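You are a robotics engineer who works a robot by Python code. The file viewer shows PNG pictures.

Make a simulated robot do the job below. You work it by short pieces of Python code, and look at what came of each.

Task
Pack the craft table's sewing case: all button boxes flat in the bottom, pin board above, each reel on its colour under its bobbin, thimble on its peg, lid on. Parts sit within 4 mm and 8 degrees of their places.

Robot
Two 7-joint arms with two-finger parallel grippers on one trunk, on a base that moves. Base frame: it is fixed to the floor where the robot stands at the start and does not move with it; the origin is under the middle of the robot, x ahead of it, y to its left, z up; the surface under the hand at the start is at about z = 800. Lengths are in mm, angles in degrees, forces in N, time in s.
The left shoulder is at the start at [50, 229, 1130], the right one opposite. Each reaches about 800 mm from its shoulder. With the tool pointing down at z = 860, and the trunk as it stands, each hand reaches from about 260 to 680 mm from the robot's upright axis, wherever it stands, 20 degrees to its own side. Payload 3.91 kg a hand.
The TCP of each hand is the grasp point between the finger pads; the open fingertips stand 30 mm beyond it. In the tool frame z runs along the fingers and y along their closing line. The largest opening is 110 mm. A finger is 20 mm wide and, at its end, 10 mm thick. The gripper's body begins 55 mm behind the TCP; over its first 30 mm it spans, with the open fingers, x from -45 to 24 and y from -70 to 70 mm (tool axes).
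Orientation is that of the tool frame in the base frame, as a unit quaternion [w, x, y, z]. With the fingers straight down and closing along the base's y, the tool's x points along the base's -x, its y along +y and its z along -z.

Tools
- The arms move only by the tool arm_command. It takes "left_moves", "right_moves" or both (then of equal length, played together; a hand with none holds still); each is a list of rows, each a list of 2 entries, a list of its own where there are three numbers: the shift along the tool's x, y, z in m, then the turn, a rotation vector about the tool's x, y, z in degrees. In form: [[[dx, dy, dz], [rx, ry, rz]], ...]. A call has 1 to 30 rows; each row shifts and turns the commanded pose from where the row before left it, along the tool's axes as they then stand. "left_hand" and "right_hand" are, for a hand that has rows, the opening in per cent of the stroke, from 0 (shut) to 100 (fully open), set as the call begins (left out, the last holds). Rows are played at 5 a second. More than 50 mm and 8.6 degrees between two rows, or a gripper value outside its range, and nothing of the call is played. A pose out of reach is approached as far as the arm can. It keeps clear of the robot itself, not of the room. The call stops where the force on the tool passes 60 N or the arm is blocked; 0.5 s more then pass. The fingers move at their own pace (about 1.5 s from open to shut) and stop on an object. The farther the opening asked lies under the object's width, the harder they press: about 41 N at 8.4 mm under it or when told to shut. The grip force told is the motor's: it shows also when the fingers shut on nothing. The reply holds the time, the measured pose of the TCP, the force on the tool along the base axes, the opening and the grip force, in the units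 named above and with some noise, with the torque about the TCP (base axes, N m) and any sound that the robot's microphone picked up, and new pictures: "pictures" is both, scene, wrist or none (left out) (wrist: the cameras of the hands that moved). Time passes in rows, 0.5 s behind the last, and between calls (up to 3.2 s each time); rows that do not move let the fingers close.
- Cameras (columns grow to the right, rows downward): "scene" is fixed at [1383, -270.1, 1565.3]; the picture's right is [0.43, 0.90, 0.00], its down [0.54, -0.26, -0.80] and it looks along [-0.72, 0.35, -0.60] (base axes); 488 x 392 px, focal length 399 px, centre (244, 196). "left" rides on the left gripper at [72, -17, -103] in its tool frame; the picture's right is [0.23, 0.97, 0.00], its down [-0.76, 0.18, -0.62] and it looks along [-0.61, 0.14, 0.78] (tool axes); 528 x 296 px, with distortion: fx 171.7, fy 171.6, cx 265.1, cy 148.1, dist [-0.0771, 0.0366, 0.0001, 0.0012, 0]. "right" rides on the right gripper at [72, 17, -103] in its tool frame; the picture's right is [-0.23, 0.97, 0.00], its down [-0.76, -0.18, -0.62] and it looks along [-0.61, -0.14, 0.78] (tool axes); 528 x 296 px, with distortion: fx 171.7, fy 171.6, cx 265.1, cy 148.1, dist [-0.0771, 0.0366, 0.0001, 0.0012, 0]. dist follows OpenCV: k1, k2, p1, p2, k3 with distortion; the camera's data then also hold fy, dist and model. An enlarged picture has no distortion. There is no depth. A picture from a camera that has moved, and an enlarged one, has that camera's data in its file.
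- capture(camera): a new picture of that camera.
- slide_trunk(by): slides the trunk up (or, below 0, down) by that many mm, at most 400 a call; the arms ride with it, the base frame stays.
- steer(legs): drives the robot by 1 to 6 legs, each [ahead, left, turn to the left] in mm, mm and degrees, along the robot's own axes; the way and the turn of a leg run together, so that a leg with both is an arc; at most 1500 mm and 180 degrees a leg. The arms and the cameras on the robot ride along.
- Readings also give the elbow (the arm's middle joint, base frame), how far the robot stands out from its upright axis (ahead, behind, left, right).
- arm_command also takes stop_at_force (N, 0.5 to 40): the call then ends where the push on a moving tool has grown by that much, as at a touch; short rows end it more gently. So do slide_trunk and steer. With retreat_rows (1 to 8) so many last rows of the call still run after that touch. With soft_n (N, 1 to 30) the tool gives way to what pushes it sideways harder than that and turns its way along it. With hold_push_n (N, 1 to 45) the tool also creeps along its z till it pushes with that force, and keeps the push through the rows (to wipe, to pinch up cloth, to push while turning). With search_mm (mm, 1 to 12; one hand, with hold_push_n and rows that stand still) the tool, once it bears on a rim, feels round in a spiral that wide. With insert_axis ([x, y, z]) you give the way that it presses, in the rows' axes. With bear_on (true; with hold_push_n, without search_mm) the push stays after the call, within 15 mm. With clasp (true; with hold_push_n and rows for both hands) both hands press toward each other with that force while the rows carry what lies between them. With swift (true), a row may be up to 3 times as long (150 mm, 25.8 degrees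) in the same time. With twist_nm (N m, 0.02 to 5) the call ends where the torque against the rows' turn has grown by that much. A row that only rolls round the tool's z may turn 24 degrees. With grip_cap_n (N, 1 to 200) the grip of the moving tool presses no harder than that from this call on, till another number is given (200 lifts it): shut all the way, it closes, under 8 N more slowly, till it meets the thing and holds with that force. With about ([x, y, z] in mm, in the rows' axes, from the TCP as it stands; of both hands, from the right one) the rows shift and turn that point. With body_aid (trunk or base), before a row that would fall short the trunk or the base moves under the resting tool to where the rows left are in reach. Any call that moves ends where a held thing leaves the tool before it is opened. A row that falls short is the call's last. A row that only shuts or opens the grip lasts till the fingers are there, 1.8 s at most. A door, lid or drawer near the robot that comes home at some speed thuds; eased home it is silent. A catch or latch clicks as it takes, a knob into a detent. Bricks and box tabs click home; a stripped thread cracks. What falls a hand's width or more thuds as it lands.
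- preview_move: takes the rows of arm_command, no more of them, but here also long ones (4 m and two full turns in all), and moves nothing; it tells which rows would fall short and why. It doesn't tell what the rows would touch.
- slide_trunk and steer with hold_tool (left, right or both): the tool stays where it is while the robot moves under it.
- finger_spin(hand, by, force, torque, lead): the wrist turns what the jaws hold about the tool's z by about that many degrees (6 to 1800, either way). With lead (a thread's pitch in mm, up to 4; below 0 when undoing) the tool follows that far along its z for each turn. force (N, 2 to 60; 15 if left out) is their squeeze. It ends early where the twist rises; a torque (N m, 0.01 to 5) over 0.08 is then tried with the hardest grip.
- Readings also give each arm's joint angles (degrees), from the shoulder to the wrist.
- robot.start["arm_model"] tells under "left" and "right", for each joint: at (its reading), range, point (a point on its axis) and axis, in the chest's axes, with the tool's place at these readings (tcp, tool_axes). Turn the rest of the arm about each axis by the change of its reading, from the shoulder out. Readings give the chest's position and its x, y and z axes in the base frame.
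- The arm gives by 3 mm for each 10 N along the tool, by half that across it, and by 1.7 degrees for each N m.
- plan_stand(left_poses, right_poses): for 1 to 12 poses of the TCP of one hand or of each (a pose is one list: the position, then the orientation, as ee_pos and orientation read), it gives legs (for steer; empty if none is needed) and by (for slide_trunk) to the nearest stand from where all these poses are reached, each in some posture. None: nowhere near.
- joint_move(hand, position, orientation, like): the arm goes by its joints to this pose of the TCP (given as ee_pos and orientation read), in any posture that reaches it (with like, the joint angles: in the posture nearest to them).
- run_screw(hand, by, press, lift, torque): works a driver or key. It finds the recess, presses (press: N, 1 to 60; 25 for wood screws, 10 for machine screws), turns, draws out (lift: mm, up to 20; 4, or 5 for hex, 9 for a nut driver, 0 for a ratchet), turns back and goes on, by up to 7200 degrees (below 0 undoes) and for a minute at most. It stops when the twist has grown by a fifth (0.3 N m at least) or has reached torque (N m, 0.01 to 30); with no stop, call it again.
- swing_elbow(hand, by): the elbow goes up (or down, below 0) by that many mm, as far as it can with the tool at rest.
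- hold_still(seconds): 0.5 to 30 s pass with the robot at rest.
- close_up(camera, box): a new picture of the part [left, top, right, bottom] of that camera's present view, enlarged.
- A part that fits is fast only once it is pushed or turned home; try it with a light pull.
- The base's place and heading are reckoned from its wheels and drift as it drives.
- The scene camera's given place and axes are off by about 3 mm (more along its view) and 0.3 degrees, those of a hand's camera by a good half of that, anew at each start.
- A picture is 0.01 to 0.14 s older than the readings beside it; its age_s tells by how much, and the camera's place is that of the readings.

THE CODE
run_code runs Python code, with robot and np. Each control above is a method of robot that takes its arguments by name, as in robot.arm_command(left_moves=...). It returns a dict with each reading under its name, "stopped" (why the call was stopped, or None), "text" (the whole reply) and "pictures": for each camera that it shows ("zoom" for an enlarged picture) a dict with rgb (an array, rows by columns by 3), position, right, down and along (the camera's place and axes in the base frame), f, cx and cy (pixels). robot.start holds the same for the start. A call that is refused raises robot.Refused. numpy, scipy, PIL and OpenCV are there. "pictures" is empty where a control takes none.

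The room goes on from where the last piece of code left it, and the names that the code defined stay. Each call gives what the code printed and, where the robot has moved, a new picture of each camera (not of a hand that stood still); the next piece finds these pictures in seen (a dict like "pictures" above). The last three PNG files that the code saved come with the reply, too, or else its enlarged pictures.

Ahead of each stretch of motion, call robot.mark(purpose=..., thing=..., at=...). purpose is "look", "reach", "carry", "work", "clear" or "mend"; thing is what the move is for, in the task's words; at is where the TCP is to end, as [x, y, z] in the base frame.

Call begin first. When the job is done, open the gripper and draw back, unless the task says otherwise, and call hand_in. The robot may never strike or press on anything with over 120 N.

Request:
begin()

```text
The code runs in /workdir/runs/start0.
t: 0.0
left_ee_pos: [395.4, 256.8, 1073.9]
left_orientation: [0.0, 0.0, 1.0, 0.0]
left_wrist_force: [0.0, 0.6, 0.4]
left_wrist_torque: [-0.02, 0.0, -0.02]
left_finger_gap: 110.1
left_finger_force: 0.0
left_joint angles: [88.6, 56.5, -62.0, 112.6, -79.7, 114.9, -121.7]
left_elbow: [235.0, 475.9, 1133.2]
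right_ee_pos: [455.6, -52.5, 1133.9]
right_orientation: [0.0, 0.0, 1.0, 0.001]
right_wrist_force: [0.0, 0.6, 0.6]
right_wrist_torque: [0.02, -0.03, -0.01]
right_finger_gap: 110.1
right_finger_force: 0.1
right_joint angles: [104.0, 17.8, -73.5, 83.3, -78.3, 111.7, -110.3]
right_elbow: [339.7, -303.9, 1209.3]
trunk travel left (down, up): [-350.0, 153.0]
robot x, y, heading: [-1.2, -1.1, -0.0]
stands out: [500.0, 295.0, 548.0, 373.0]
chest position: [1.0, -0.2, 1130.2]
chest axes: [[1.0, 0.0, 0.0], [0.0, 1.0, 0.0], [0.0, 0.0, 1.0]]
at 0 s; pictures: scene, right, left
```

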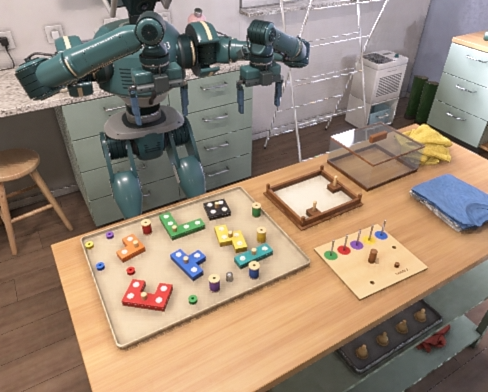

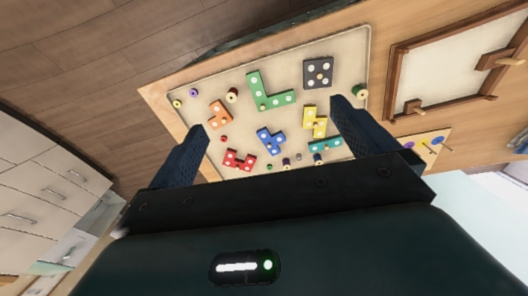

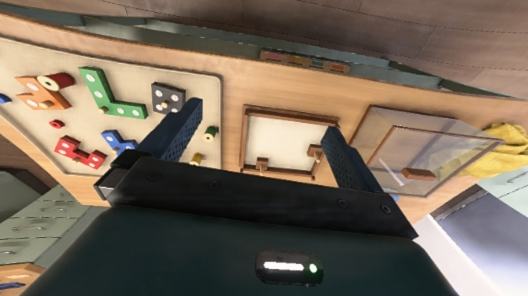

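```python
from PIL import Image
import cv2, os, json
print(robot.start.keys())
print({k:(v if k!='rgb' else v.shape) for k,v in robot.start['pictures']['scene'].items()})
Z={}
def zoom(name,cam,box):
    r=robot.close_up(camera=cam,box=box)
    p=r['pictures']['zoom']; Z[name]=p
    Image.fromarray(p['rgb']).save(name+'.png')
    print(name,{k:(v if k!='rgb' else v.shape) for k,v in p.items()})
    return p
zoom('tray','scene',[70,175,320,355])
zoom('case','scene',[255,150,375,240])
zoom('board','scene',[305,210,435,305])
```

```text
dict_keys(['stopped', 'text', 't', 'left_ee_pos', 'left_orientation', 'left_wrist_force', 'left_wrist_torque', 'left_finger_gap', 'left_finger_force', 'left_joint angles', 'left_elbow', 'right_ee_pos', 'right_orientation', 'right_wrist_force', 'right_wrist_torque', 'right_finger_gap', 'right_finger_force', 'right_joint angles', 'right_elbow', 'trunk travel left (down, up)', 'robot x, y, heading', 'stands out', 'chest position', 'chest axes', 'pictures', 'arm_model'])
{'position': array([1383. , -270.1, 1565.3]), 'right': array([0.4331, 0.9013, 0.    ]), 'down': array([ 0.5429, -0.2609, -0.7983]), 'along': array([-0.7195,  0.3458, -0.6023]), 'f': 399.0, 'cx': 244.0, 'cy': 196.0, 'age_s': 0.031, 'rgb': (392, 488, 3)}
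tray {'position': array([1383. , -270.1, 1565.3]), 'right': array([0.4331, 0.9013, 0.    ]), 'down': array([ 0.5429, -0.2609, -0.7983]), 'along': array([-0.7195,  0.3458, -0.6023]), 'f': 778.9, 'cx': 339.6, 'cy': 61.3, 'age_s': 0.031, 'rgb': (392, 488, 3)}
case {'position': array([1383. , -270.1, 1565.3]), 'right': array([0.4331, 0.9013, 0.    ]), 'down': array([ 0.5429, -0.2609, -0.7983]), 'along': array([-0.7195,  0.3458, -0.6023]), 'f': 1622.6, 'cx': -44.7, 'cy': 200.1, 'age_s': 0.031, 'rgb': (392, 488, 3)}
board {'position': array([1383. , -270.1, 1565.3]), 'right': array([0.4331, 0.9013, 0.    ]), 'down': array([ 0.5429, -0.2609, -0.7983]), 'along': array([-0.7195,  0.3458, -0.6023]), 'f': 1497.8, 'cx': -229.0, 'cy': -34.9, 'age_s': 0.031, 'rgb': (392, 488, 3)}
at 0 s; pictures: tray.png, case.png, board.png
```

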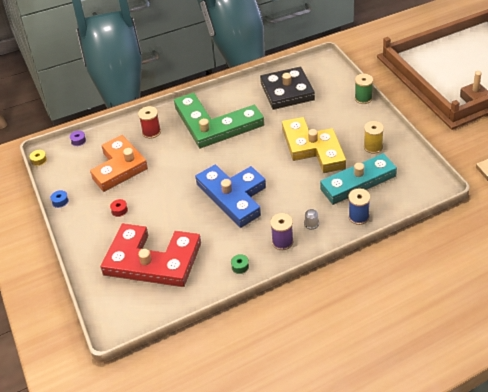

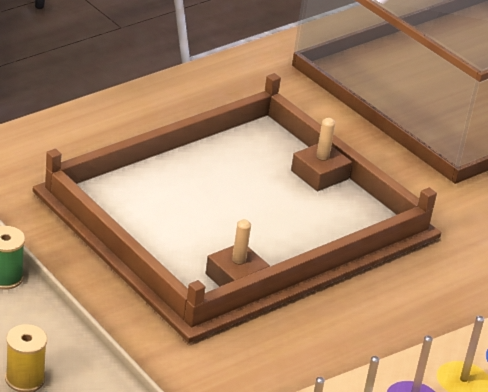

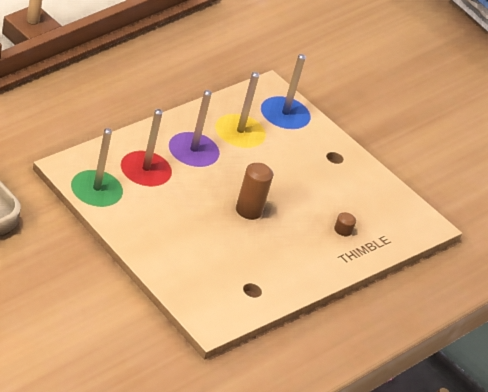

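```python
zoom('lid','scene',[320,110,440,200])
zoom('t1','scene',[76,215,166,287])
zoom('t2','scene',[110,262,200,334])
```

```text
lid {'position': array([1383. , -270.1, 1565.3]), 'right': array([0.4331, 0.9013, 0.    ]), 'down': array([ 0.5429, -0.2609, -0.7983]), 'along': array([-0.7195,  0.3458, -0.6023]), 'f': 1622.6, 'cx': -309.1, 'cy': 362.7, 'age_s': 0.031, 'rgb': (392, 488, 3)}
t1 {'position': array([1383. , -270.1, 1565.3]), 'right': array([0.4331, 0.9013, 0.    ]), 'down': array([ 0.5429, -0.2609, -0.7983]), 'along': array([-0.7195,  0.3458, -0.6023]), 'f': 2163.5, 'cx': 910.9, 'cy': -102.2, 'age_s': 0.031, 'rgb': (392, 488, 3)}
t2 {'position': array([1383. , -270.1, 1565.3]), 'right': array([0.4331, 0.9013, 0.    ]), 'down': array([ 0.5429, -0.2609, -0.7983]), 'along': array([-0.7195,  0.3458, -0.6023]), 'f': 2163.5, 'cx': 726.6, 'cy': -357.1, 'age_s': 0.031, 'rgb': (392, 488, 3)}
at 0 s; pictures: lid.png, t1.png, t2.png
```

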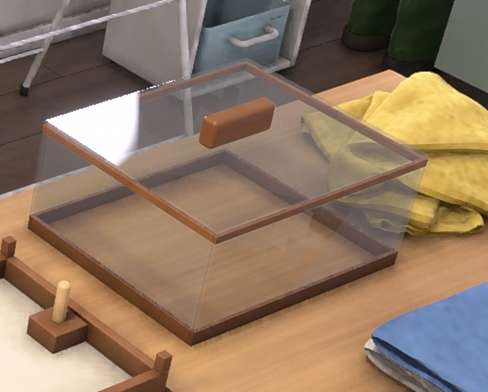

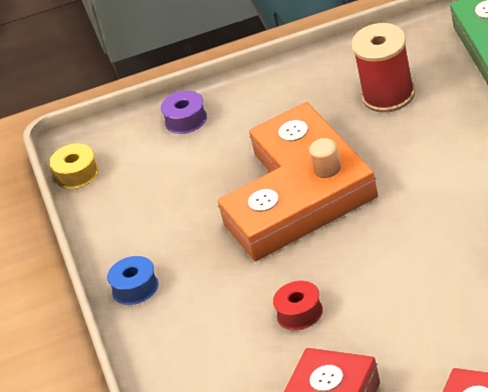

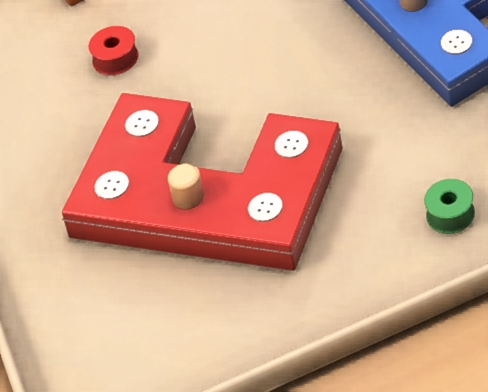

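```python
zoom('t3','scene',[150,185,240,257])
zoom('t4','scene',[195,190,285,262])
zoom('t5','scene',[165,238,275,318])
```

```text
t3 {'position': array([1383. , -270.1, 1565.3]), 'right': array([0.4331, 0.9013, 0.    ]), 'down': array([ 0.5429, -0.2609, -0.7983]), 'along': array([-0.7195,  0.3458, -0.6023]), 'f': 2163.5, 'cx': 509.7, 'cy': 60.4, 'age_s': 0.031, 'rgb': (392, 488, 3)}
t4 {'position': array([1383. , -270.1, 1565.3]), 'right': array([0.4331, 0.9013, 0.    ]), 'down': array([ 0.5429, -0.2609, -0.7983]), 'along': array([-0.7195,  0.3458, -0.6023]), 'f': 2163.5, 'cx': 265.7, 'cy': 33.3, 'age_s': 0.031, 'rgb': (392, 488, 3)}
t5 {'position': array([1383. , -270.1, 1565.3]), 'right': array([0.4331, 0.9013, 0.    ]), 'down': array([ 0.5429, -0.2609, -0.7983]), 'along': array([-0.7195,  0.3458, -0.6023]), 'f': 1770.1, 'cx': 350.5, 'cy': -167.8, 'age_s': 0.031, 'rgb': (392, 488, 3)}
at 0 s; pictures: t3.png, t4.png, t5.png
```

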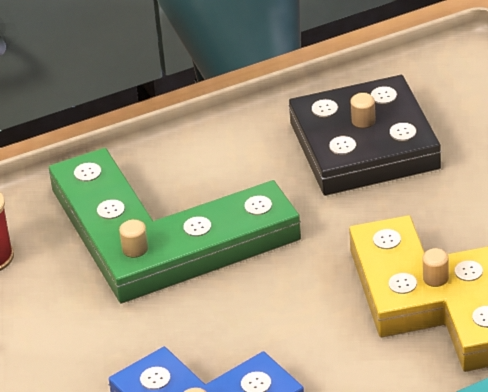

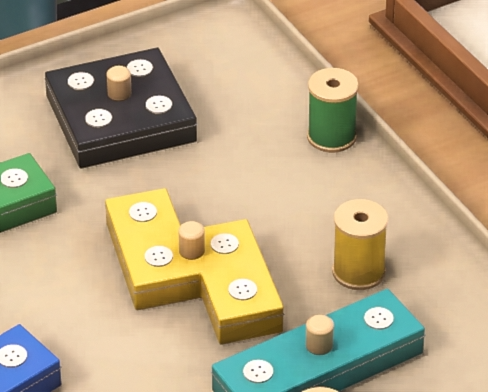

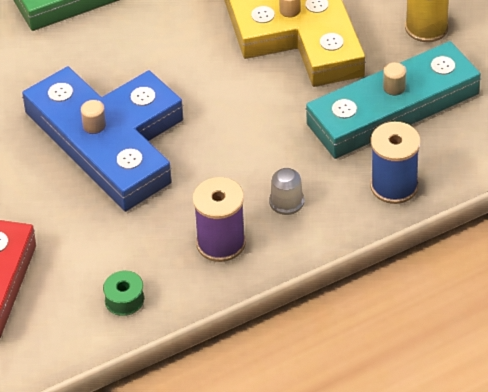

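```python
for c in ['left','right']:
    print({k:(v if k!='rgb' else v.shape) for k,v in robot.start['pictures'][c].items()})
zoom('Lcase','left',[225,95,345,190])
zoom('Rtray','right',[160,30,380,180])
zoom('Rcase','right',[380,10,528,170])
print(robot.start['arm_model'])
```

```text
{'position': array([ 322.9,  240.8, 1176.6]), 'right': array([-2.293e-01,  9.733e-01,  4.000e-04]), 'down': array([0.7612, 0.1791, 0.6233]), 'along': array([ 0.6066,  0.1433, -0.782 ]), 'f': 171.7, 'cx': 265.1, 'cy': 148.1, 'fy': 171.6, 'dist': array([-0.0771,  0.0366,  0.0001,  0.0012,  0.    ]), 'model': 'radial', 'age_s': 0.051, 'rgb': (296, 528, 3)}
{'position': array([ 381.3,  -35.4, 1237.9]), 'right': array([2.280e-01, 9.737e-01, 6.000e-04]), 'down': array([ 0.7612, -0.1786,  0.6235]), 'along': array([ 0.6072, -0.1416, -0.7818]), 'f': 171.7, 'cx': 265.1, 'cy': 148.1, 'fy': 171.6, 'dist': array([-0.0771,  0.0366,  0.0001,  0.0012,  0.    ]), 'model': 'radial', 'age_s': 0.042, 'rgb': (296, 528, 3)}
Lcase {'position': array([ 322.9,  240.8, 1176.6]), 'right': array([-2.293e-01,  9.733e-01,  4.000e-04]), 'down': array([0.7612, 0.1791, 0.6233]), 'along': array([ 0.6066,  0.1433, -0.782 ]), 'f': 524.9, 'cx': 201.4, 'cy': 165.6, 'age_s': 0.051, 'rgb': (296, 528, 3)}
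Rtray {'position': array([ 381.3,  -35.4, 1237.9]), 'right': array([2.280e-01, 9.737e-01, 6.000e-04]), 'down': array([ 0.7612, -0.1786,  0.6235]), 'along': array([ 0.6072, -0.1416, -0.7818]), 'f': 325.7, 'cx': 254.9, 'cy': 233.8, 'age_s': 0.042, 'rgb': (296, 528, 3)}
Rcase {'position': array([ 381.3,  -35.4, 1237.9]), 'right': array([2.280e-01, 9.737e-01, 6.000e-04]), 'down': array([ 0.7612, -0.1786,  0.6235]), 'along': array([ 0.6072, -0.1416, -0.7818]), 'f': 305.5, 'cx': 33.5, 'cy': 255.7, 'age_s': 0.042, 'rgb': (296, 528, 3)}
{'left': {'at': [88.61, 56.45, -61.99, 112.64, -79.72, 114.95, -121.69], 'range': [[-66.0, 170.0], [-23.0, 147.0], [-147.0, 147.0], [2.0, 144.0], [-164.0, 164.0], [-115.0, 115.0], [-172.0, 172.0]], 'point': [[50.0, 164.6, 0.0], [50.0, 229.0, 0.0], [101.4, 306.5, -1.2], [236.2, 477.6, 4.9], [297.9, 415.2, 48.6], [395.2, 257.9, 134.7], [395.2, 257.9, 79.7]], 'axis': [[0.0, -1.0, 0.0], [0.0242, 0.0, 0.9997], [-0.5525, -0.8334, 0.0134], [0.3699, -0.2595, -0.8921], [-0.4767, 0.7711, -0.422], [0.8506, 0.5258, -0.0003], [0.0001, 0.0004, 1.0]], 'slides': [False, False, False, False, False, False, False], 'tcp': [395.1, 257.8, -55.3], 'tool_axes': [[-1.0, -0.0006, 0.0001], [-0.0006, 1.0, -0.0004], [-0.0001, -0.0004, -1.0]]}, 'right': {'at': [104.01, 17.78, -73.51, 83.29, -78.28, 111.75, -110.26], 'range': [[-66.0, 170.0], [-23.0, 147.0], [-147.0, 147.0], [2.0, 144.0], [-164.0, 164.0], [-115.0, 115.0], [-172.0, 172.0]], 'point': [[50.0, -164.6, 0.0], [50.0, -229.0, 0.0], [135.9, -257.4, 21.4], [340.7, -305.4, 78.4], [389.5, -230.0, 117.7], [455.2, -52.3, 193.4], [455.1, -52.2, 138.4]], 'axis': [[0.0, -1.0, 0.0], [0.242, 0.0, -0.9703], [0.9239, -0.3053, 0.2304], [-0.3161, -0.2702, 0.9094], [0.3219, 0.8711, 0.3708], [-0.938, 0.3465, 0.0003], [-0.0002, 0.0003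, -1.0]], 'slides': [False, False, False, False, False, False, False], 'tcp': [455.1, -52.2, 3.4], 'tool_axes': [[-1.0, 0.0003, 0.0002], [0.0003, 1.0, 0.0003], [-0.0002, 0.0003, -1.0]]}}
at 0 s; pictures: Lcase.png, Rtray.png, Rcase.png
```

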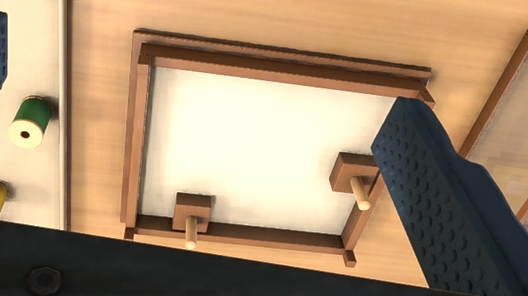

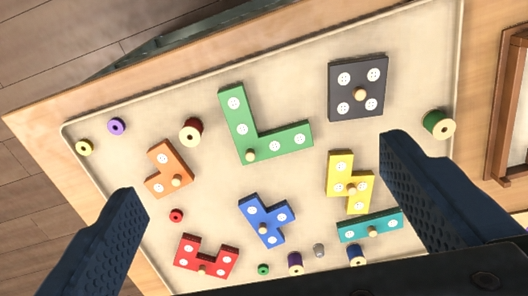

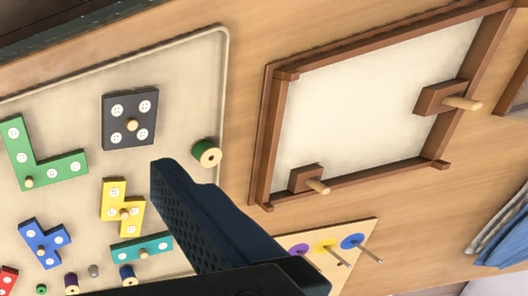

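```python
import time
from scipy.spatial.transform import Rotation as Rot
from scipy.optimize import least_squares
from PIL import ImageDraw
np.set_printoptions(precision=2,suppress=True,linewidth=160)
def axes(p): return np.array([p['right'],p['down'],p['along']],float)
def proj(p,X):
    X=np.asarray(X,float); c=(X-p['position'])@axes(p).T
    x=c[...,0]/c[...,2]; y=c[...,1]/c[...,2]
    if 'dist' in p:
        k1,k2,p1,p2,k3=p['dist']; r2=x*x+y*y; d=1+k1*r2+k2*r2*r2+k3*r2**3
        x,y=x*d+2*p1*x*y+p2*(r2+2*x*x), y*d+p1*(r2+2*y*y)+2*p2*x*y
    return np.stack([p['f']*x+p['cx'],p.get('fy',p['f'])*y+p['cy']],-1)
def ray(p,u,v):
    x=(u-p['cx'])/p['f']; y=(v-p['cy'])/p.get('fy',p['f'])
    if 'dist' in p:
        x,y=cv2.undistortPoints(np.array([[[x,y]]],float),np.eye(3),np.array(p['dist']))[0,0]
    d=np.linalg.solve(axes(p),np.array([x,y,1.])); return d/np.linalg.norm(d)
def bp(p,u,v,z):
    d=ray(p,u,v); return p['position']+d*(z-p['position'][2])/d[2]
def tri(obs):
    A=np.zeros((3,3));b=np.zeros(3)
    for p,u,v in obs:
        d=ray(p,u,v);M=np.eye(3)-np.outer(d,d);A+=M;b+=M@p['position']
    X=np.linalg.solve(A,b)
    return X,[np.linalg.norm(np.cross(X-p['position'],ray(p,u,v))) for p,u,v in obs]
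def hires(cam,box,s=6):
    W,H=(488,392) if cam=='scene' else (528,296)
    tw,th=W/s,H/s
    l,t,r,b=box
    nx=max(1,int(np.ceil((r-l)/(tw*0.85)))); ny=max(1,int(np.ceil((b-t)/(th*0.85))))
    tiles=[]
    for j in range(ny):
        for i in range(nx):
            cxx=l+(i+.5)*(r-l)/nx; cyy=t+(j+.5)*(b-t)/ny
            x0=min(max(cxx-tw/2,0),W-tw); y0=min(max(cyy-th/2,0),H-th)
            tiles.append(robot.close_up(camera=cam,box=[float(x0),float(y0),float(x0+tw),float(y0+th)])['pictures']['zoom'])
    f=(399. if cam=='scene' else 171.7)*s
    xs=[];ys=[]
    for q in tiles:
        h,w=q['rgb'].shape[:2]
        xs+=[-q['cx']/q['f'],(w-q['cx'])/q['f']]; ys+=[-q['cy']/q['f'],(h-q['cy'])/q['f']]
    cx=-min(xs)*f; cy=-min(ys)*f; Wd=int((max(xs)-min(xs))*f); Hd=int((max(ys)-min(ys))*f)
    acc=np.zeros((Hd,Wd,3),np.float32); wt=np.zeros((Hd,Wd),np.float32)
    for q in tiles:
        h,w=q['rgb'].shape[:2]; k=f/q['f']
        M=np.array([[k,0,cx-k*q['cx']+.5*k-.5],[0,k,cy-k*q['cy']+.5*k-.5]])
        ww=np.minimum(np.minimum(np.arange(w)+.5,w-.5-np.arange(w))[None],np.minimum(np.arange(h)+.5,h-.5-np.arange(h))[:,None]).astype(np.float32)**2
        w2=cv2.warpAffine(ww,M,(Wd,Hd),flags=cv2.INTER_LINEAR)
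        acc+=cv2.warpAffine(q['rgb'].astype(np.float32),M,(Wd,Hd),flags=cv2.INTER_CUBIC,borderMode=cv2.BORDER_REPLICATE)*w2[...,None]; wt+=w2
    out={k:tiles[0][k] for k in ['position','right','down','along']}
    out.update(f=f,cx=cx,cy=cy,rgb=np.clip(acc/np.maximum(wt,1e-6)[...,None],0,255).astype(np.uint8))
    return out
def ortho(p,z,xr,yr,res=0.5):
    # picture: right = +y, down = +x
    xs=xr[0]+(np.arange(int((xr[1]-xr[0])/res))+.5)*res; ys=yr[0]+(np.arange(int((yr[1]-yr[0])/res))+.5)*res
    X,Y=np.meshgrid(xs,ys,indexing='ij'); uv=proj(p,np.stack([X,Y,np.full_like(X,z)],-1))-.5
    return cv2.remap(p['rgb'],uv[...,0].astype(np.float32),uv[...,1].astype(np.float32),cv2.INTER_CUBIC)
def grid(img,xr,yr,res,step=50):
    im=Image.fromarray(img).convert('RGB'); d=ImageDraw.Draw(im,'RGBA')
    for x in np.arange(np.ceil(xr[0]/step)*step,xr[1],step):
        r=(x-xr[0])/res; d.line([(0,r),(im.width,r)],fill=(0,255,255,70)); d.text((2,r),'%d'%x,fill=(0,0,255,255))
    for y in np.arange(np.ceil(yr[0]/step)*step,yr[1],step):
        c=(y-yr[0])/res; d.line([(c,0),(c,im.height)],fill=(0,255,255,70)); d.text((c+2,2),'%d'%y,fill=(0,0,255,255))
    return im
t0=time.time()
S0=hires('scene',[60,110,450,360]); print(S0['rgb'].shape,time.time()-t0)
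R0=hires('right',[165,25,520,185]); print(R0['rgb'].shape,time.time()-t0)
L0=hires('left',[10,55,490,200]); print(L0['rgb'].shape,time.time()-t0)
xr=(300,830);yr=(-400,700)
for n,p in [('S',S0),('R',R0),('L',L0)]:
    grid(ortho(p,800,xr,yr,0.8),xr,yr,0.8).save('o%s.png'%n)
```

```text
(1592, 2438, 3) 34.25277519226074
(1061, 2291, 3) 54.796188831329346
(991, 3066, 3) 88.94580173492432
at 0 s; pictures: oS.png, oR.png, oL.png
```

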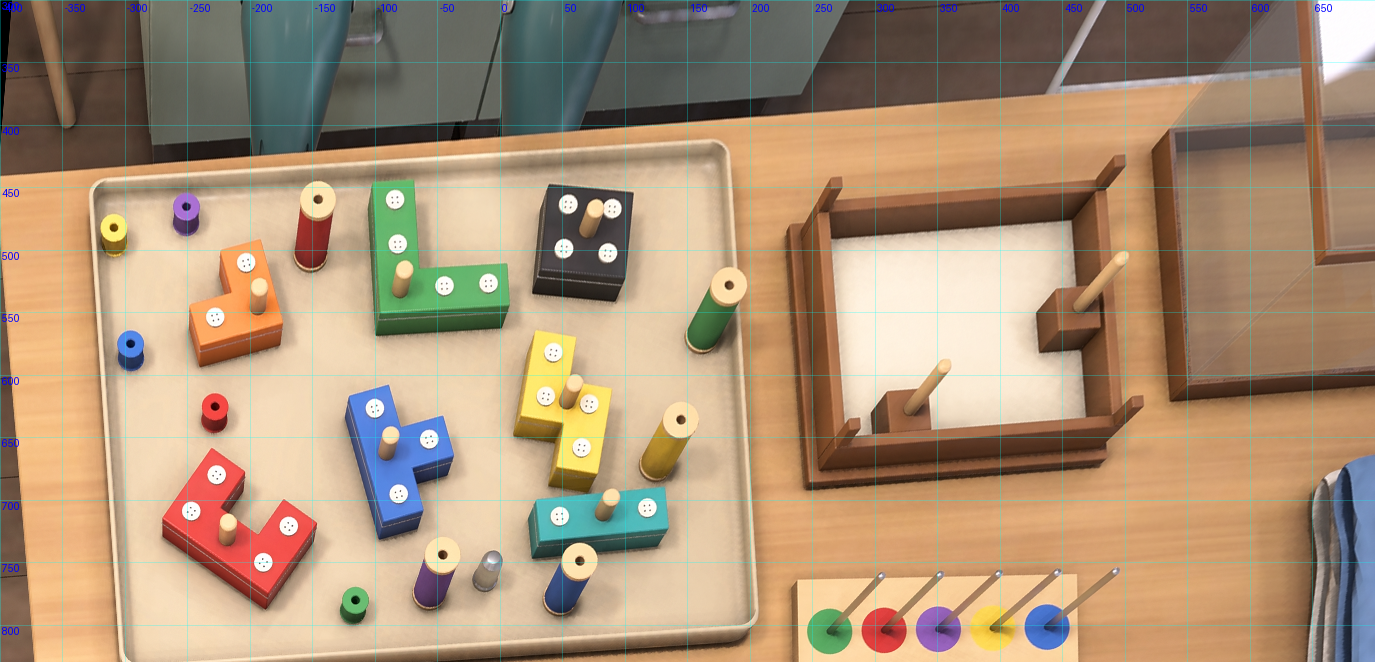

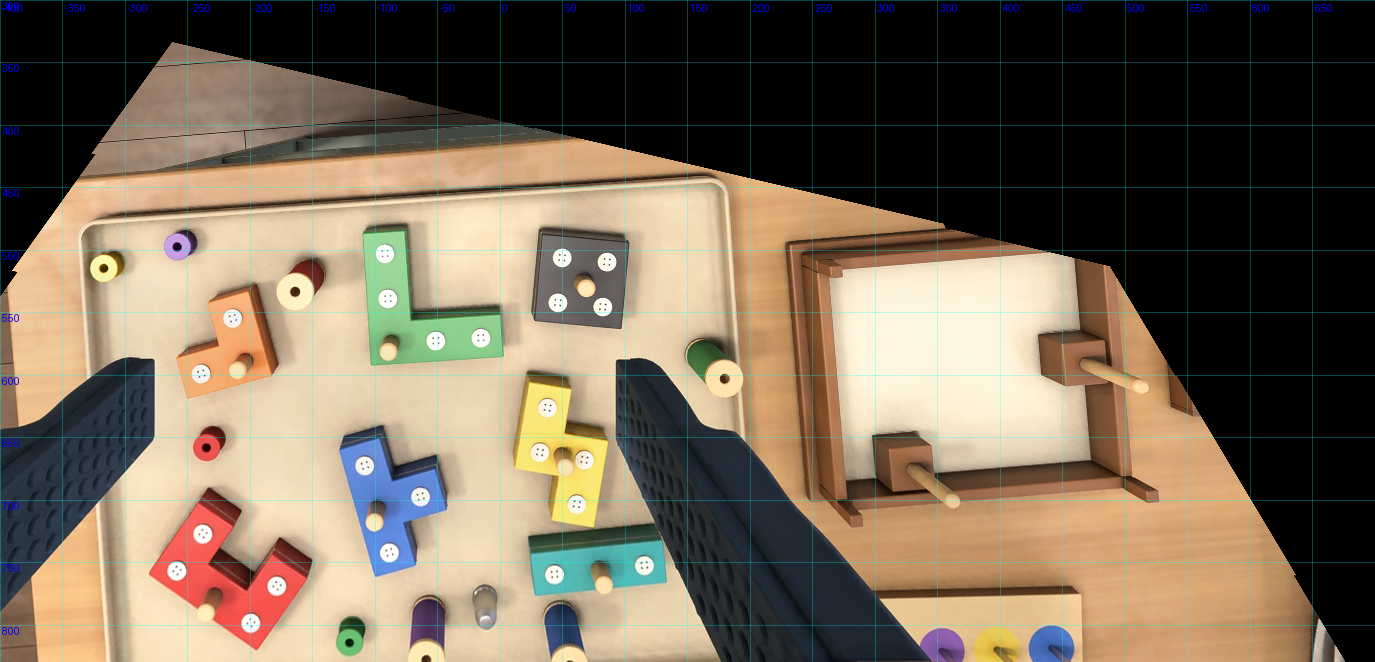

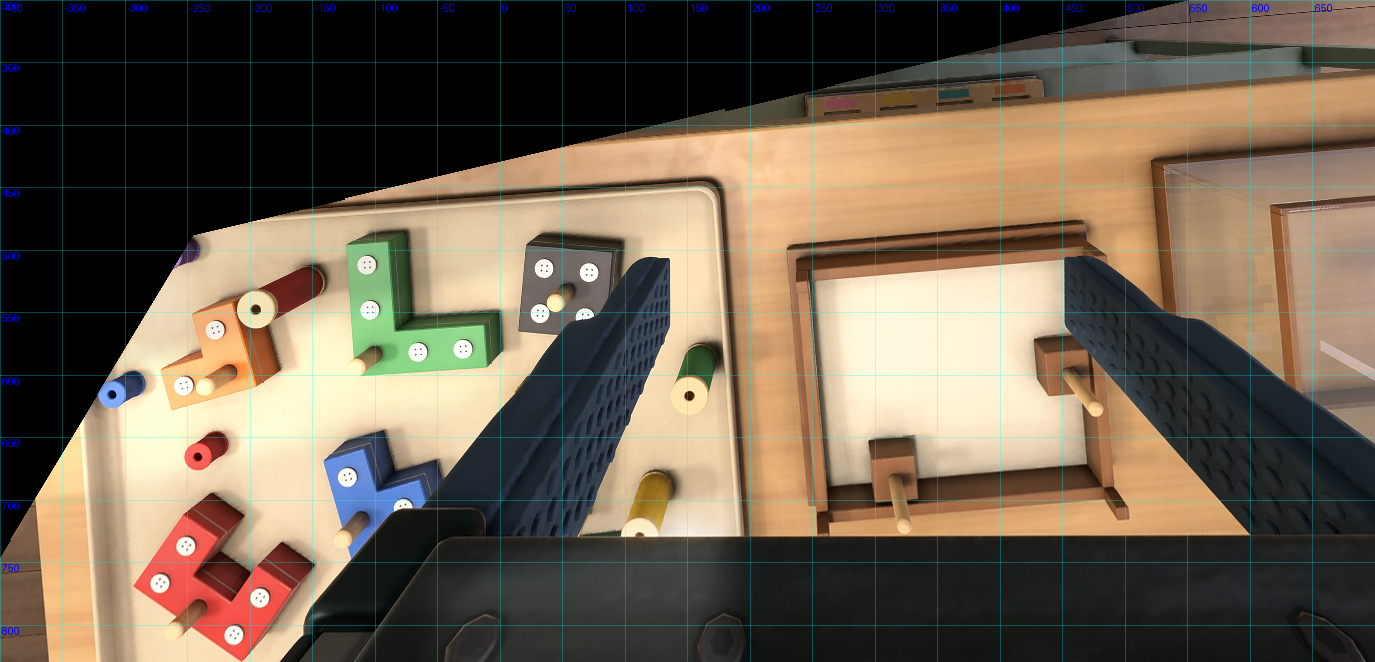

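```python
def o2w(c,r,xr=(300,830),yr=(-400,700),res=0.8): return np.array([xr[0]+r*res,yr[0]+c*res,800.])
def blob(p,X,kind,rad):
    res=0.15; im=ortho(p,X[2],(X[0]-rad,X[0]+rad),(X[1]-rad,X[1]+rad),res).astype(float)
    n=im.shape[0]
    if kind=='white': g=im.min(2); 
    else: g=255-im.max(2)
    g=cv2.GaussianBlur(g,(0,0),1.0)
    yy,xx=np.mgrid[:g.shape[0],:g.shape[1]]; rr=np.hypot(yy-n/2,xx-n/2)*res
    if kind=='white':
        hi=np.percentile(g[rr<4],70); lo=np.median(g[(rr>rad-1.5)&(rr<rad)])
    else:
        hi=np.percentile(g[rr<2],60); lo=np.median(g[(rr>rad-1.5)&(rr<rad)])
    m=((g>(hi+lo)/2)&(rr<rad)).astype(np.uint8)
    cs,_=cv2.findContours(m,cv2.RETR_EXTERNAL,cv2.CHAIN_APPROX_NONE)
    c=max(cs,key=cv2.contourArea); M=cv2.moments(c)
    cx,cy=M['m10']/M['m00'],M['m01']/M['m00']
    W=np.array([X[0]-rad+(cy+.5)*res,X[1]-rad+(cx+.5)*res,X[2]])
    return proj(p,W), 2*np.sqrt(M['m00']/np.pi)*res
F={ # name: kind, S, R, L
'g1':('white',(395,199),(385,253),(367,265)),'g2':('white',(398,244),(388,298),(370,310)),'g3':('white',(444,286),(436,341),(418,352)),'g4':('white',(489,283),(481,338),(463,349)),
'k1':('white',(568,204),(562,258),(544,268)),'k2':('white',None,(607,262),(589,272)),'k3':('white',(564,249),(558,302),None),'k4':('white',(608,253),(603,307),None),
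'o1':('white',(246,263),(233,318),(215,329)),'o2':('white',(215,317),(201,374),(184,386)),
'y1':('white',(553,352),(547,407),None),'y2':('white',(546,396),(540,452),None),'y3':('white',(590,404),(584,460),None),'y4':('white',(582,448),(577,504),None),
'b1':('white',(375,408),(365,466),(347,477)),'b2':('white',(429,439),(420,497),None),'b3':('white',(399,494),(389,553),None),
't1':('white',(560,516),(554,574),None),'t2':('white',(647,508),(644,565),None),
'r1':('white',(217,475),(203,534),(186,546)),'r2':('white',(191,511),(177,571),(160,583)),'r3':('white',(263,562),(251,623),(234,635)),'r4':('white',(289,526),(276,586),(260,598)),
'Rred':('dark',(318,199),(295,292),(256,309)),'Rgreen':('dark',(729,286),(725,379),(689,396)),
'Byellow':('dark',(114,228),(104,268),None),'Bpurple':('dark',(186,207),(177,246),None),'Bred':('dark',(215,407),(206,447),(198,457)),'Bblue':('dark',(130,344),None,(112,394)),'Bgreen':('dark',(355,600),(349,642),None),
'Ryellow':('dark',(681,420),None,None),'Rpurple':('dark',(443,555),None,None),'Rblue':('dark',(580,561),None,None),
}
cams=[S0,R0,L0]; OBS={}
for n,(kind,*ps) in F.items():
    OBS[n]=[]
    for i,q in enumerate(ps):
        if q is None: continue
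        uv,d=blob(cams[i],o2w(*q),kind,11 if kind=='white' else 6.5)
        OBS[n].append((i,uv,d))
    if len(OBS[n])>1:
        X,e=tri([(cams[i],*uv) for i,uv,d in OBS[n]])
        print(n,X,np.round(e,2),[round(d,1) for _,_,d in OBS[n]])
        if len(OBS[n])==3: print('    RL',tri([(cams[i],*uv) for i,uv,d in OBS[n][1:]]))
```

```text
g1 [496.57 -87.81 826.64] [4.46 1.17 5.45] [np.float64(14.7), np.float64(14.6), np.float64(14.6)]
    RL (array([500.08, -89.02, 819.23]), [np.float64(2.3106429820061325), np.float64(2.3106429820062186)])
g2 [530.42 -85.63 826.47] [4.4  1.16 5.39] [np.float64(14.7), np.float64(14.6), np.float64(14.8)]
    RL (array([534.54, -86.86, 818.98]), [np.float64(2.213342287909558), np.float64(2.2133422879094966)])
g3 [561.96 -49.47 826.36] [4.16 1.08 5.1 ] [np.float64(14.7), np.float64(14.7), np.float64(14.8)]
    RL (array([566.5, -50.1, 819.2]), [np.float64(1.958769042482821), np.float64(1.9587690424828315)])
g4 [559.67 -15.54 826.44] [3.98 1.07 4.9 ] [np.float64(14.7), np.float64(14.6), np.float64(14.8)]
    RL (array([563.99, -15.61, 819.66]), [np.float64(1.8650256060843453), np.float64(1.865025606084504)])
k1 [499.17  45.56 826.93] [3.71 1.15 4.68] [np.float64(15.0), np.float64(14.8), np.float64(14.8)]
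    RL (array([502.31,  46.34, 820.72]), [np.float64(1.902295530371369), np.float64(1.9022955303714753)])
k2 [505.28  80.51 821.08] [1.79 1.79] [np.float64(14.8), np.float64(14.8)]
k3 [531.63  40.18 828.44] [0.86 0.86] [np.float64(15.0), np.float64(14.8)]
k4 [534.82  73.91 828.38] [0.73 0.73] [np.float64(15.0), np.float64(14.8)]
o1 [ 545.45 -202.44  826.28] [4.85 1.32 5.94] [np.float64(14.6), np.float64(14.6), np.float64(14.7)]
    RL (array([ 550.54, -206.52,  817.17]), [np.float64(2.479919656209923), np.float64(2.47991965620989)])
o2 [ 587.3  -226.26  826.11] [4.84 1.33 5.93] [np.float64(14.7), np.float64(14.7), np.float64(14.9)]
    RL (array([ 593.54, -231.22,  816.52]), [np.float64(2.374651980822872), np.float64(2.3746519808229913)])
y1 [610.7   32.42 827.84] [0.94 0.94] [np.float64(14.5), np.float64(14.6)]
y2 [644.21  26.69 827.57] [0.97 0.97] [np.float64(14.5), np.float64(14.5)]
y3 [650.    60.33 827.45] [0.91 0.91] [np.float64(14.4), np.float64(14.6)]
y4 [683.44  54.53 827.18] [0.96 0.96] [np.float64(14.4), np.float64(14.6)]
b1 [ 656.05 -102.92  825.87] [4.31 1.11 5.29] [np.float64(14.8), np.float64(14.9), np.float64(14.9)]
    RL (array([ 663.08, -104.93,  817.56]), [np.float64(1.7493881844826542), np.float64(1.749388184482724)])
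b2 [677.56 -62.97 827.35] [1.21 1.21] [np.float64(14.8), np.float64(14.9)]
b3 [719.65 -86.45 827.13] [1.3 1.3] [np.float64(14.7), np.float64(15.0)]
t1 [736.29  37.78 826.82] [1.02 1.02] [np.float64(14.7), np.float64(14.9)]
t2 [729.5  105.4  826.71] [0.91 0.91] [np.float64(14.8), np.float64(15.0)]
r1 [ 707.9  -224.91  825.67] [4.72 1.28 5.84] [np.float64(14.7), np.float64(14.9), np.float64(14.9)]
    RL (array([ 717.48, -230.48,  815.49]), [np.float64(1.952328295891929), np.float64(1.9523282958920125)])
r2 [ 735.79 -244.5   825.58] [4.74 1.31 5.89] [np.float64(14.7), np.float64(14.9), np.float64(14.9)]
    RL (array([ 746.35, -250.79,  815.07]), [np.float64(1.9262745088113973), np.float64(1.9262745088115452)])
r3 [ 774.76 -188.78  825.47] [4.53 1.13 5.57] [np.float64(14.6), np.float64(14.9), np.float64(15.0)]
    RL (array([ 785.71, -193.39,  815.69]), [np.float64(1.5224103412845749), np.float64(1.52241034128455)])
r4 [ 746.8  -169.19  825.54] [4.49 1.11 5.5 ] [np.float64(14.6), np.float64(14.9), np.float64(14.9)]
    RL (array([ 756.73, -173.13,  816.12]), [np.float64(1.5671534587746296), np.float64(1.56715345877476)])
Rred [ 518.94 -150.07  844.63] [4.71 1.21 5.68] [np.float64(7.2), np.float64(7.8), np.float64(7.7)]
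    RL (array([ 523.1 , -152.58,  836.76]), [np.float64(2.4006765703820636), np.float64(2.4006765703818664)])
Rgreen [580.24 158.86 844.98] [2.77 1.18 3.63] [np.float64(7.2), np.float64(7.6), np.float64(7.7)]
    RL (array([584.17, 160.8 , 839.79]), [np.float64(1.2060749216704816), np.float64(1.206074921670444)])
Byellow [ 508.06 -306.04  820.44] [2.08 2.08] [np.float64(6.5), np.float64(6.8)]
Bpurple [ 491.61 -249.71  820.69] [1.93 1.93] [np.float64(6.6), np.float64(7.1)]
Bred [ 647.85 -225.77  817.89] [4.76 1.3  5.87] [np.float64(6.6), np.float64(6.8), np.float64(6.5)]
    RL (array([ 655.68, -231.01,  807.86]), [np.float64(2.1711556730264854), np.float64(2.17115567302671)])
Bblue [ 600.79 -291.16  818.58] [5.57 5.57] [np.float64(6.6), np.float64(6.6)]
Bgreen [ 795.28 -118.05  818.85] [1.37 1.37] [np.float64(6.7), np.float64(6.6)]
at 0 s; pictures: none, as the robot has not moved
```

```python
zoom('rob','scene',[0,0,330,265])
xr2=(300,1100);yr2=(-400,950)
grid(ortho(S0,800,xr2,yr2,1.0),xr2,yr2,1.0).save('oS.png')
zoom('shelf','scene',[290,230,488,392])
qd=[0,0,1,0]
for name,ps in dict(case=[[592,365,860]],board=[[880,350,860]],both=[[592,365,860],[880,350,860]],tray=[[592,365,860],[760,-220,860],[508,-306,850],[800,50,850]],lid=[[592,365,950],[525,650,950]]).items():
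    try:
        r=robot.plan_stand(left_poses=[p+qd for p in ps]); print(name,'L',r['text'])
    except Exception as e: print(name,e)
    try:
        r=robot.plan_stand(right_poses=[p+qd for p in ps]); print(name,'R',r['text'])
    except Exception as e: print(name,e)
```

```text
rob {'position': array([1383. , -270.1, 1565.3]), 'right': array([0.43, 0.9 , 0.  ]), 'down': array([ 0.54, -0.26, -0.8 ]), 'along': array([-0.72,  0.35, -0.6 ]), 'f': 590.0, 'cx': 360.8, 'cy': 289.8, 'age_s': 0.031, 'rgb': (392, 488, 3)}
shelf {'position': array([1383. , -270.1, 1565.3]), 'right': array([0.43, 0.9 , 0.  ]), 'down': array([ 0.54, -0.26, -0.8 ]), 'along': array([-0.72,  0.35, -0.6 ]), 'f': 965.5, 'cx': -102.4, 'cy': -82.3, 'age_s': 0.031, 'rgb': (392, 488, 3)}
case L legs: [[75.0, 75.0, 0.0]]
by: 0.0
case R legs: [[75.0, 225.0, 0.0], [0.0, 0.0, 30.0]]
by: 0.0
board L legs: [[75.0, 375.0, 0.0], [0.0, 0.0, -90.0]]
by: -100.0
board R legs: [[75.0, 300.0, 0.0], [0.0, 0.0, 90.0]]
by: -100.0
both L legs: [[75.0, 375.0, 0.0], [0.0, 0.0, -90.0]]
by: -100.0
both R legs: [[75.0, 300.0, 0.0], [0.0, 0.0, 90.0]]
by: -100.0
tray L legs: [[75.0, -75.0, 0.0], [0.0, 0.0, -60.0]]
by: -100.0
tray R legs: [[75.0, 75.0, 0.0], [0.0, 0.0, 60.0]]
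by: -100.0
lid L legs: [[75.0, 150.0, 0.0]]
by: 0.0
lid R legs: [[75.0, 525.0, 0.0], [0.0, 0.0, 15.0]]
by: 0.0
at 0 s; pictures: scene, rob.png, oS.png, shelf.png
```

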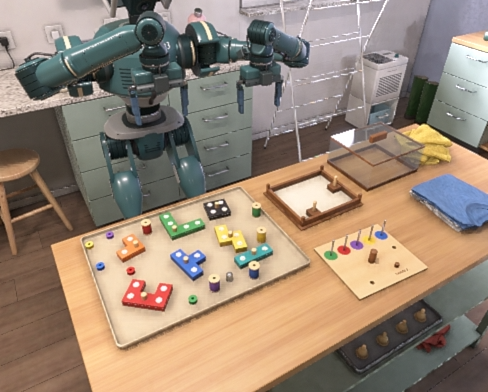

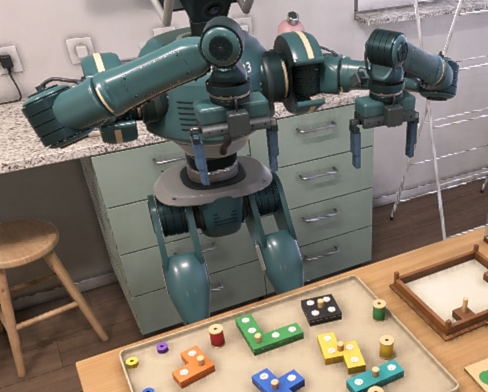

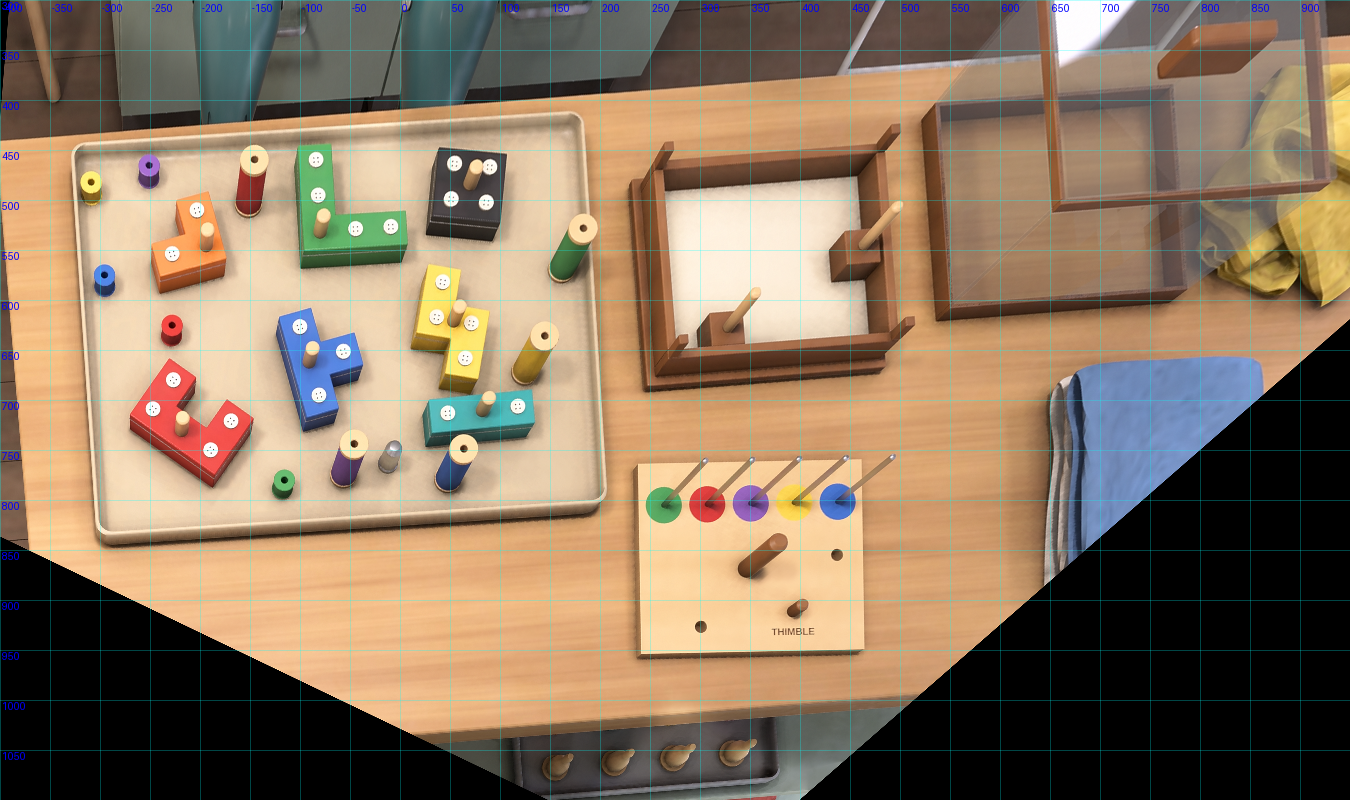

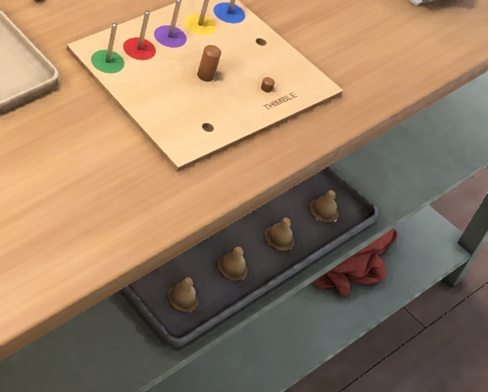

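```python
SH={'green':[(0,0),(1,0),(2,0),(2,1),(2,2)],'red':[(0,0),(1,0),(1,1),(1,2),(0,2)],'black':[(0,0),(0,1),(1,0),(1,1)],
'yellow':[(0,0),(1,0),(1,1),(2,1)],'blue':[(0,0),(1,0),(2,0),(1,1)],'teal':[(0,0),(0,1),(0,2)],'orange':[(0,1),(1,1),(1,0)]}
def rots(c):
    out=[];c=np.array(c)
    for k in range(4):
        n=c-c.min(0); s=tuple(sorted(map(tuple,n.tolist())))
        if s not in [o[1] for o in out]: out.append((k,s))
        c=np.stack([-c[:,1],c[:,0]],1)
    return out
def solve(blocked):
    sols=[]
    def rec(free,left,cur):
        if not left: sols.append(dict(cur)); return
        a=min(free)
        for n in left:
            for k,s in rots(SH[n]):
                cells=[(a[0]+i-s[0][0],a[1]+j-s[0][1]) for i,j in s]
                if all(c in free for c in cells):
                    rec(free-set(cells),[m for m in left if m!=n],cur+[(n,(k,cells))])
    rec({(i,j) for i in range(5) for j in range(6)}-set(blocked),list(SH),[])
    return sols
sols=solve([(4,1),(2,5)]); print(len(sols))
for s in sols:
    g=[['#']*6 for _ in range(5)]
    for n,(k,cells) in s.items():
        for i,j in cells: g[i][j]={'black':'K'}.get(n,n[0].upper())
    print('\n'.join(' '.join(r) for r in g),{n:k*90 for n,(k,c) in s.items()},'\n')
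for i in range(5):
    r=robot.capture(camera='left'); p=r['pictures']['left']
    print({k:v for k,v in r.items() if k in('t','left_ee_pos','left_orientation','robot x, y, heading')},p['position'],np.round(p['along'],4).tolist())
print(r['text']); print(r.keys())
```

```text
1
B T T T K K
B B Y Y K K
B Y Y G O #
R R R G O O
R # R G G G {'blue': 0, 'teal': 0, 'black': 0, 'yellow': 90, 'green': 0, 'orange': 270, 'red': 180} 

{} [ 322.9  240.8 1176.6] [0.6066, 0.1433, -0.782]
{} [ 322.9  240.8 1176.6] [0.6066, 0.1433, -0.782]
{} [ 322.9  240.8 1176.6] [0.6066, 0.1433, -0.782]
{} [ 322.9  240.8 1176.6] [0.6066, 0.1433, -0.782]
{} [ 322.9  240.8 1176.6] [0.6066, 0.1433, -0.782]
taken
dict_keys(['stopped', 'text', 'taken', 'pictures'])
at 0 s; pictures: none, as the robot has not moved
```

```python
for y in [-300,0,300,525,675,825,975]:
    for x in [850,900]:
        try:
            r=robot.plan_stand(left_poses=[[x,y,860]+qd]); print(x,y,r['text'].replace('\n',' '))
        except Exception as e: print(x,y,e)
zoom('Lshelf','left',[150,0,450,110])
```

```text
850 -300 legs: [[375.0, -750.0, 0.0]] by: 0.0
900 -300 legs: [[450.0, -750.0, 0.0]] by: 0.0
850 0 legs: [[900.0, -675.0, 0.0]] by: 0.0
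900 0 legs: [[900.0, -675.0, 0.0]] by: 0.0
850 300 legs: [[75.0, 150.0, 0.0], [0.0, 0.0, -60.0]] by: -100.0
900 300 legs: None by: None
850 525 legs: [[75.0, 375.0, 0.0], [0.0, 0.0, -60.0]] by: -100.0
900 525 legs: None by: None
850 675 legs: [[75.0, 525.0, 0.0], [0.0, 0.0, -60.0]] by: -100.0
900 675 legs: None by: None
850 825 legs: None by: None
900 825 legs: None by: None
850 975 legs: [[75.0, 1200.0, 0.0], [0.0, 0.0, -90.0]] by: -100.0
900 975 legs: None by: None
Lshelf {'position': array([ 322.9,  240.8, 1176.6]), 'right': array([-0.23,  0.97,  0.  ]), 'down': array([0.76, 0.18, 0.62]), 'along': array([ 0.61,  0.14, -0.78]), 'f': 290.9, 'cx': 203.5, 'cy': 263.9, 'age_s': 0.051, 'rgb': (296, 528, 3)}
at 0 s; pictures: scene, Lshelf.png
```

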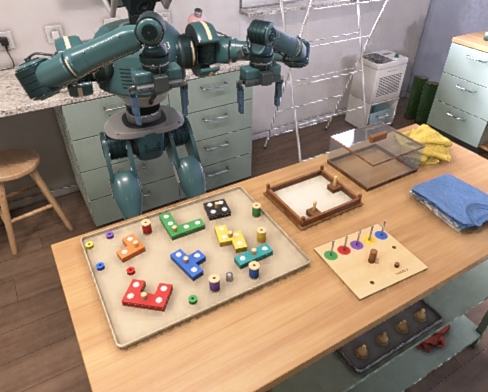

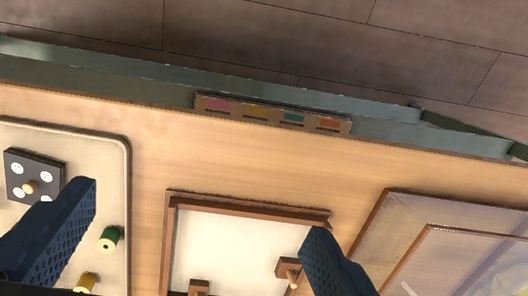

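```python
p=Z['Lshelf']
print('table edge',bp(p,0,79,800),bp(p,500,163,800))
for z in [150,250,400,500]:
    print(z,'low',bp(p,0,33,z),bp(p,410,103,z),'mid',bp(p,0,52,z),bp(p,500,157,z))
p=Z['shelf']; print('far foot',bp(p,453,286,0),'table far edge',bp(p,0,337,800),bp(p,488,62,800))
p=Z['Lshelf']; print('near foot',bp(p,415,106,0))
AM=robot.start['arm_model']['left']
JA=np.array(AM['at']);JR=np.array(AM['range']);JP=np.array(AM['point']);JX=np.array(AM['axis']);JX/=np.linalg.norm(JX,axis=1)[:,None]
T0=np.array(AM['tcp']);R0t=np.array(AM['tool_axes']).T
def fk(q):
    R=np.eye(3);t=np.zeros(3);pts=[]
    for i in range(7):
        pts.append(R@JP[i]+t)
        Ri=Rot.from_rotvec(JX[i]*np.radians(q[i]-JA[i])).as_matrix()
        t=t+R@(JP[i]-Ri@JP[i]);R=R@Ri
    return R@T0+t,R@R0t,pts
def Rz(a): return Rot.from_euler('z',a,degrees=True).as_matrix()
RD=np.diag([-1.,1,-1])
def Rdown(yaw): return Rz(yaw)@RD
print([np.linalg.norm(JP[i+1]-JP[i]) for i in range(6)],np.linalg.norm(JP[3]-JP[1]),np.linalg.norm(JP[5]-JP[3]))
def ik(P,R,stand,q0=None,w=0.02):
    x0,y0,h,zc=stand
    Pc=Rz(-h)@(np.array(P,float)-[x0,y0,zc]);Rc=Rz(-h)@R
    q0=JA if q0 is None else q0
    def f(q):
        t,Rr,pts=fk(q)
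        return np.r_[t-Pc,Rot.from_matrix(Rr@Rc.T).as_rotvec()*200,w*(q-q0)]
    s=least_squares(f,np.clip(q0,JR[:,0]+.1,JR[:,1]-.1),bounds=(JR[:,0],JR[:,1]))
    return s.x,np.linalg.norm(s.fun[:6]),Rz(h)@fk(s.x)[2][3]+[x0,y0,zc]
targets=dict(case=[592,365,860],board=[875,340,860],red=[762,-218,850],By=[510,-306,835],Bb=[603,-291,835],Bg=[800,-118,835],Rg=[582,160,845],black=[520,62,850],lid=[520,655,940],lidup=[590,365,1060],pin=[525,275,920])
for stand in [(95,95,-60,1080),(95,125,-70,1080)]:
    print(stand)
    for n,P in targets.items():
        q,e,el=ik(P,Rdown(0),stand); print(n,q.round(0),round(e,1),el.round(0))
```

```text
table edge [413.42  32.59 800.  ] [363.96 645.91 800.  ]
150 low [ 453.83 -305.73  150.  ] [343.63 910.82 150.  ] mid [ 499.43 -314.02  150.  ] [ 417.46 1327.32  150.  ]
250 low [ 441.08 -252.5   250.  ] [341.61 845.55 250.  ] mid [ 482.24 -259.97  250.  ] [ 408.25 1221.48  250.  ]
400 low [ 421.95 -172.64  400.  ] [338.58 747.65 400.  ] mid [ 456.44 -178.91  400.  ] [ 394.43 1062.73  400.  ]
500 low [ 409.19 -119.4   500.  ] [336.56 682.39 500.  ] mid [ 439.25 -124.86  500.  ] [385.22 956.89 500.  ]
far foot [ 928.6  1049.98    0.  ] table far edge [1029.93   -5.54  800.  ] [986.91 639.79 800.  ]
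near foot [ 350.9  1032.65    0.  ]
[np.float64(64.4), np.float64(93.00349455800036), np.float64(217.9069985108326), np.float64(98.0323416021468), np.float64(204.0190922438388), np.float64(54.999999999999986)] 310.63871297698876 300.6611547905715
(95, 95, -60, 1080)
case [  32.  147.  -99.  120.  -52.   34. -172.] 0.1 [ 412.  375. 1290.]
board [ 100.  100. -103.   47.  -90.   85. -172.] 7.6 [ 569.  350. 1070.]
red [  81.   38.  -76.   39. -101.   90. -120.] 0.0 [ 597.   33. 1044.]
By [  75.   27.  -75.   74. -105.   94.  -76.] 0.0 [ 564.  -11. 1011.]
Bb [  76.   32.  -75.   63. -104.   92.  -91.] 0.0 [ 580.    9. 1021.]
Bg [  75.   55.  -73.   54. -100.   89. -122.] 0.0 [ 623.  125. 1035.]
Rg [  83.  123.  -96.  136.  -96.   78. -107.] 0.0 [ 475.  434. 1097.]
black [ 74. 101. -86. 143. -98.  80. -77.] 0.0 [ 565.  355. 1093.]
lid [  32.  147. -126.   99.  -69.   25. -172.] 120.3 [ 404.  382. 1286.]
lidup [  83.  147.  -58.  110.  -74.  115. -152.] 9.5 [ 353.  472. 1119.]
pin [ 108.  147.  -84.  140.  -88.  115. -127.] 21.4 [ 360.  465. 1005.]
(95, 125, -70, 1080)
case [  27.  147. -109.  120.  -47.   27. -172.] 22.3 [ 460.  332. 1300.]
board [  95.  112.  -98.   49.  -90.   86. -172.] 6.9 [ 569.  351. 1069.]
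red [  78.   52.  -73.   47. -100.   90. -116.] 0.0 [ 614.   44. 1042.]
By [  73.   38.  -73.   78. -104.   94.  -73.] 0.0 [ 578.  -13. 1012.]
Bb [  74.   44.  -73.   68. -103.   91.  -88.] 0.0 [ 595.   10. 1022.]
Bg [  71.   68.  -72.   60.  -96.   87. -120.] 0.0 [ 635.  133. 1043.]
Rg [  87.  137. -100.  137.  -97.   81. -109.] 0.0 [ 468.  433. 1087.]
black [ 82. 113. -95. 144. -97.  81. -78.] 6.2 [ 569.  351. 1092.]
lid [  29.  147. -145.  103.  -69.    7. -172.] 128.0 [ 448.  348. 1293.]
lidup [  80.  147.  -61.  102.  -75.  115. -150.] 73.6 [ 416.  450. 1131.]
pin [ 100.  147.  -83.  139.  -85.  115. -117.] 62.7 [ 417.  451. 1040.]
at 0 s; pictures: none, as the robot has not moved
```

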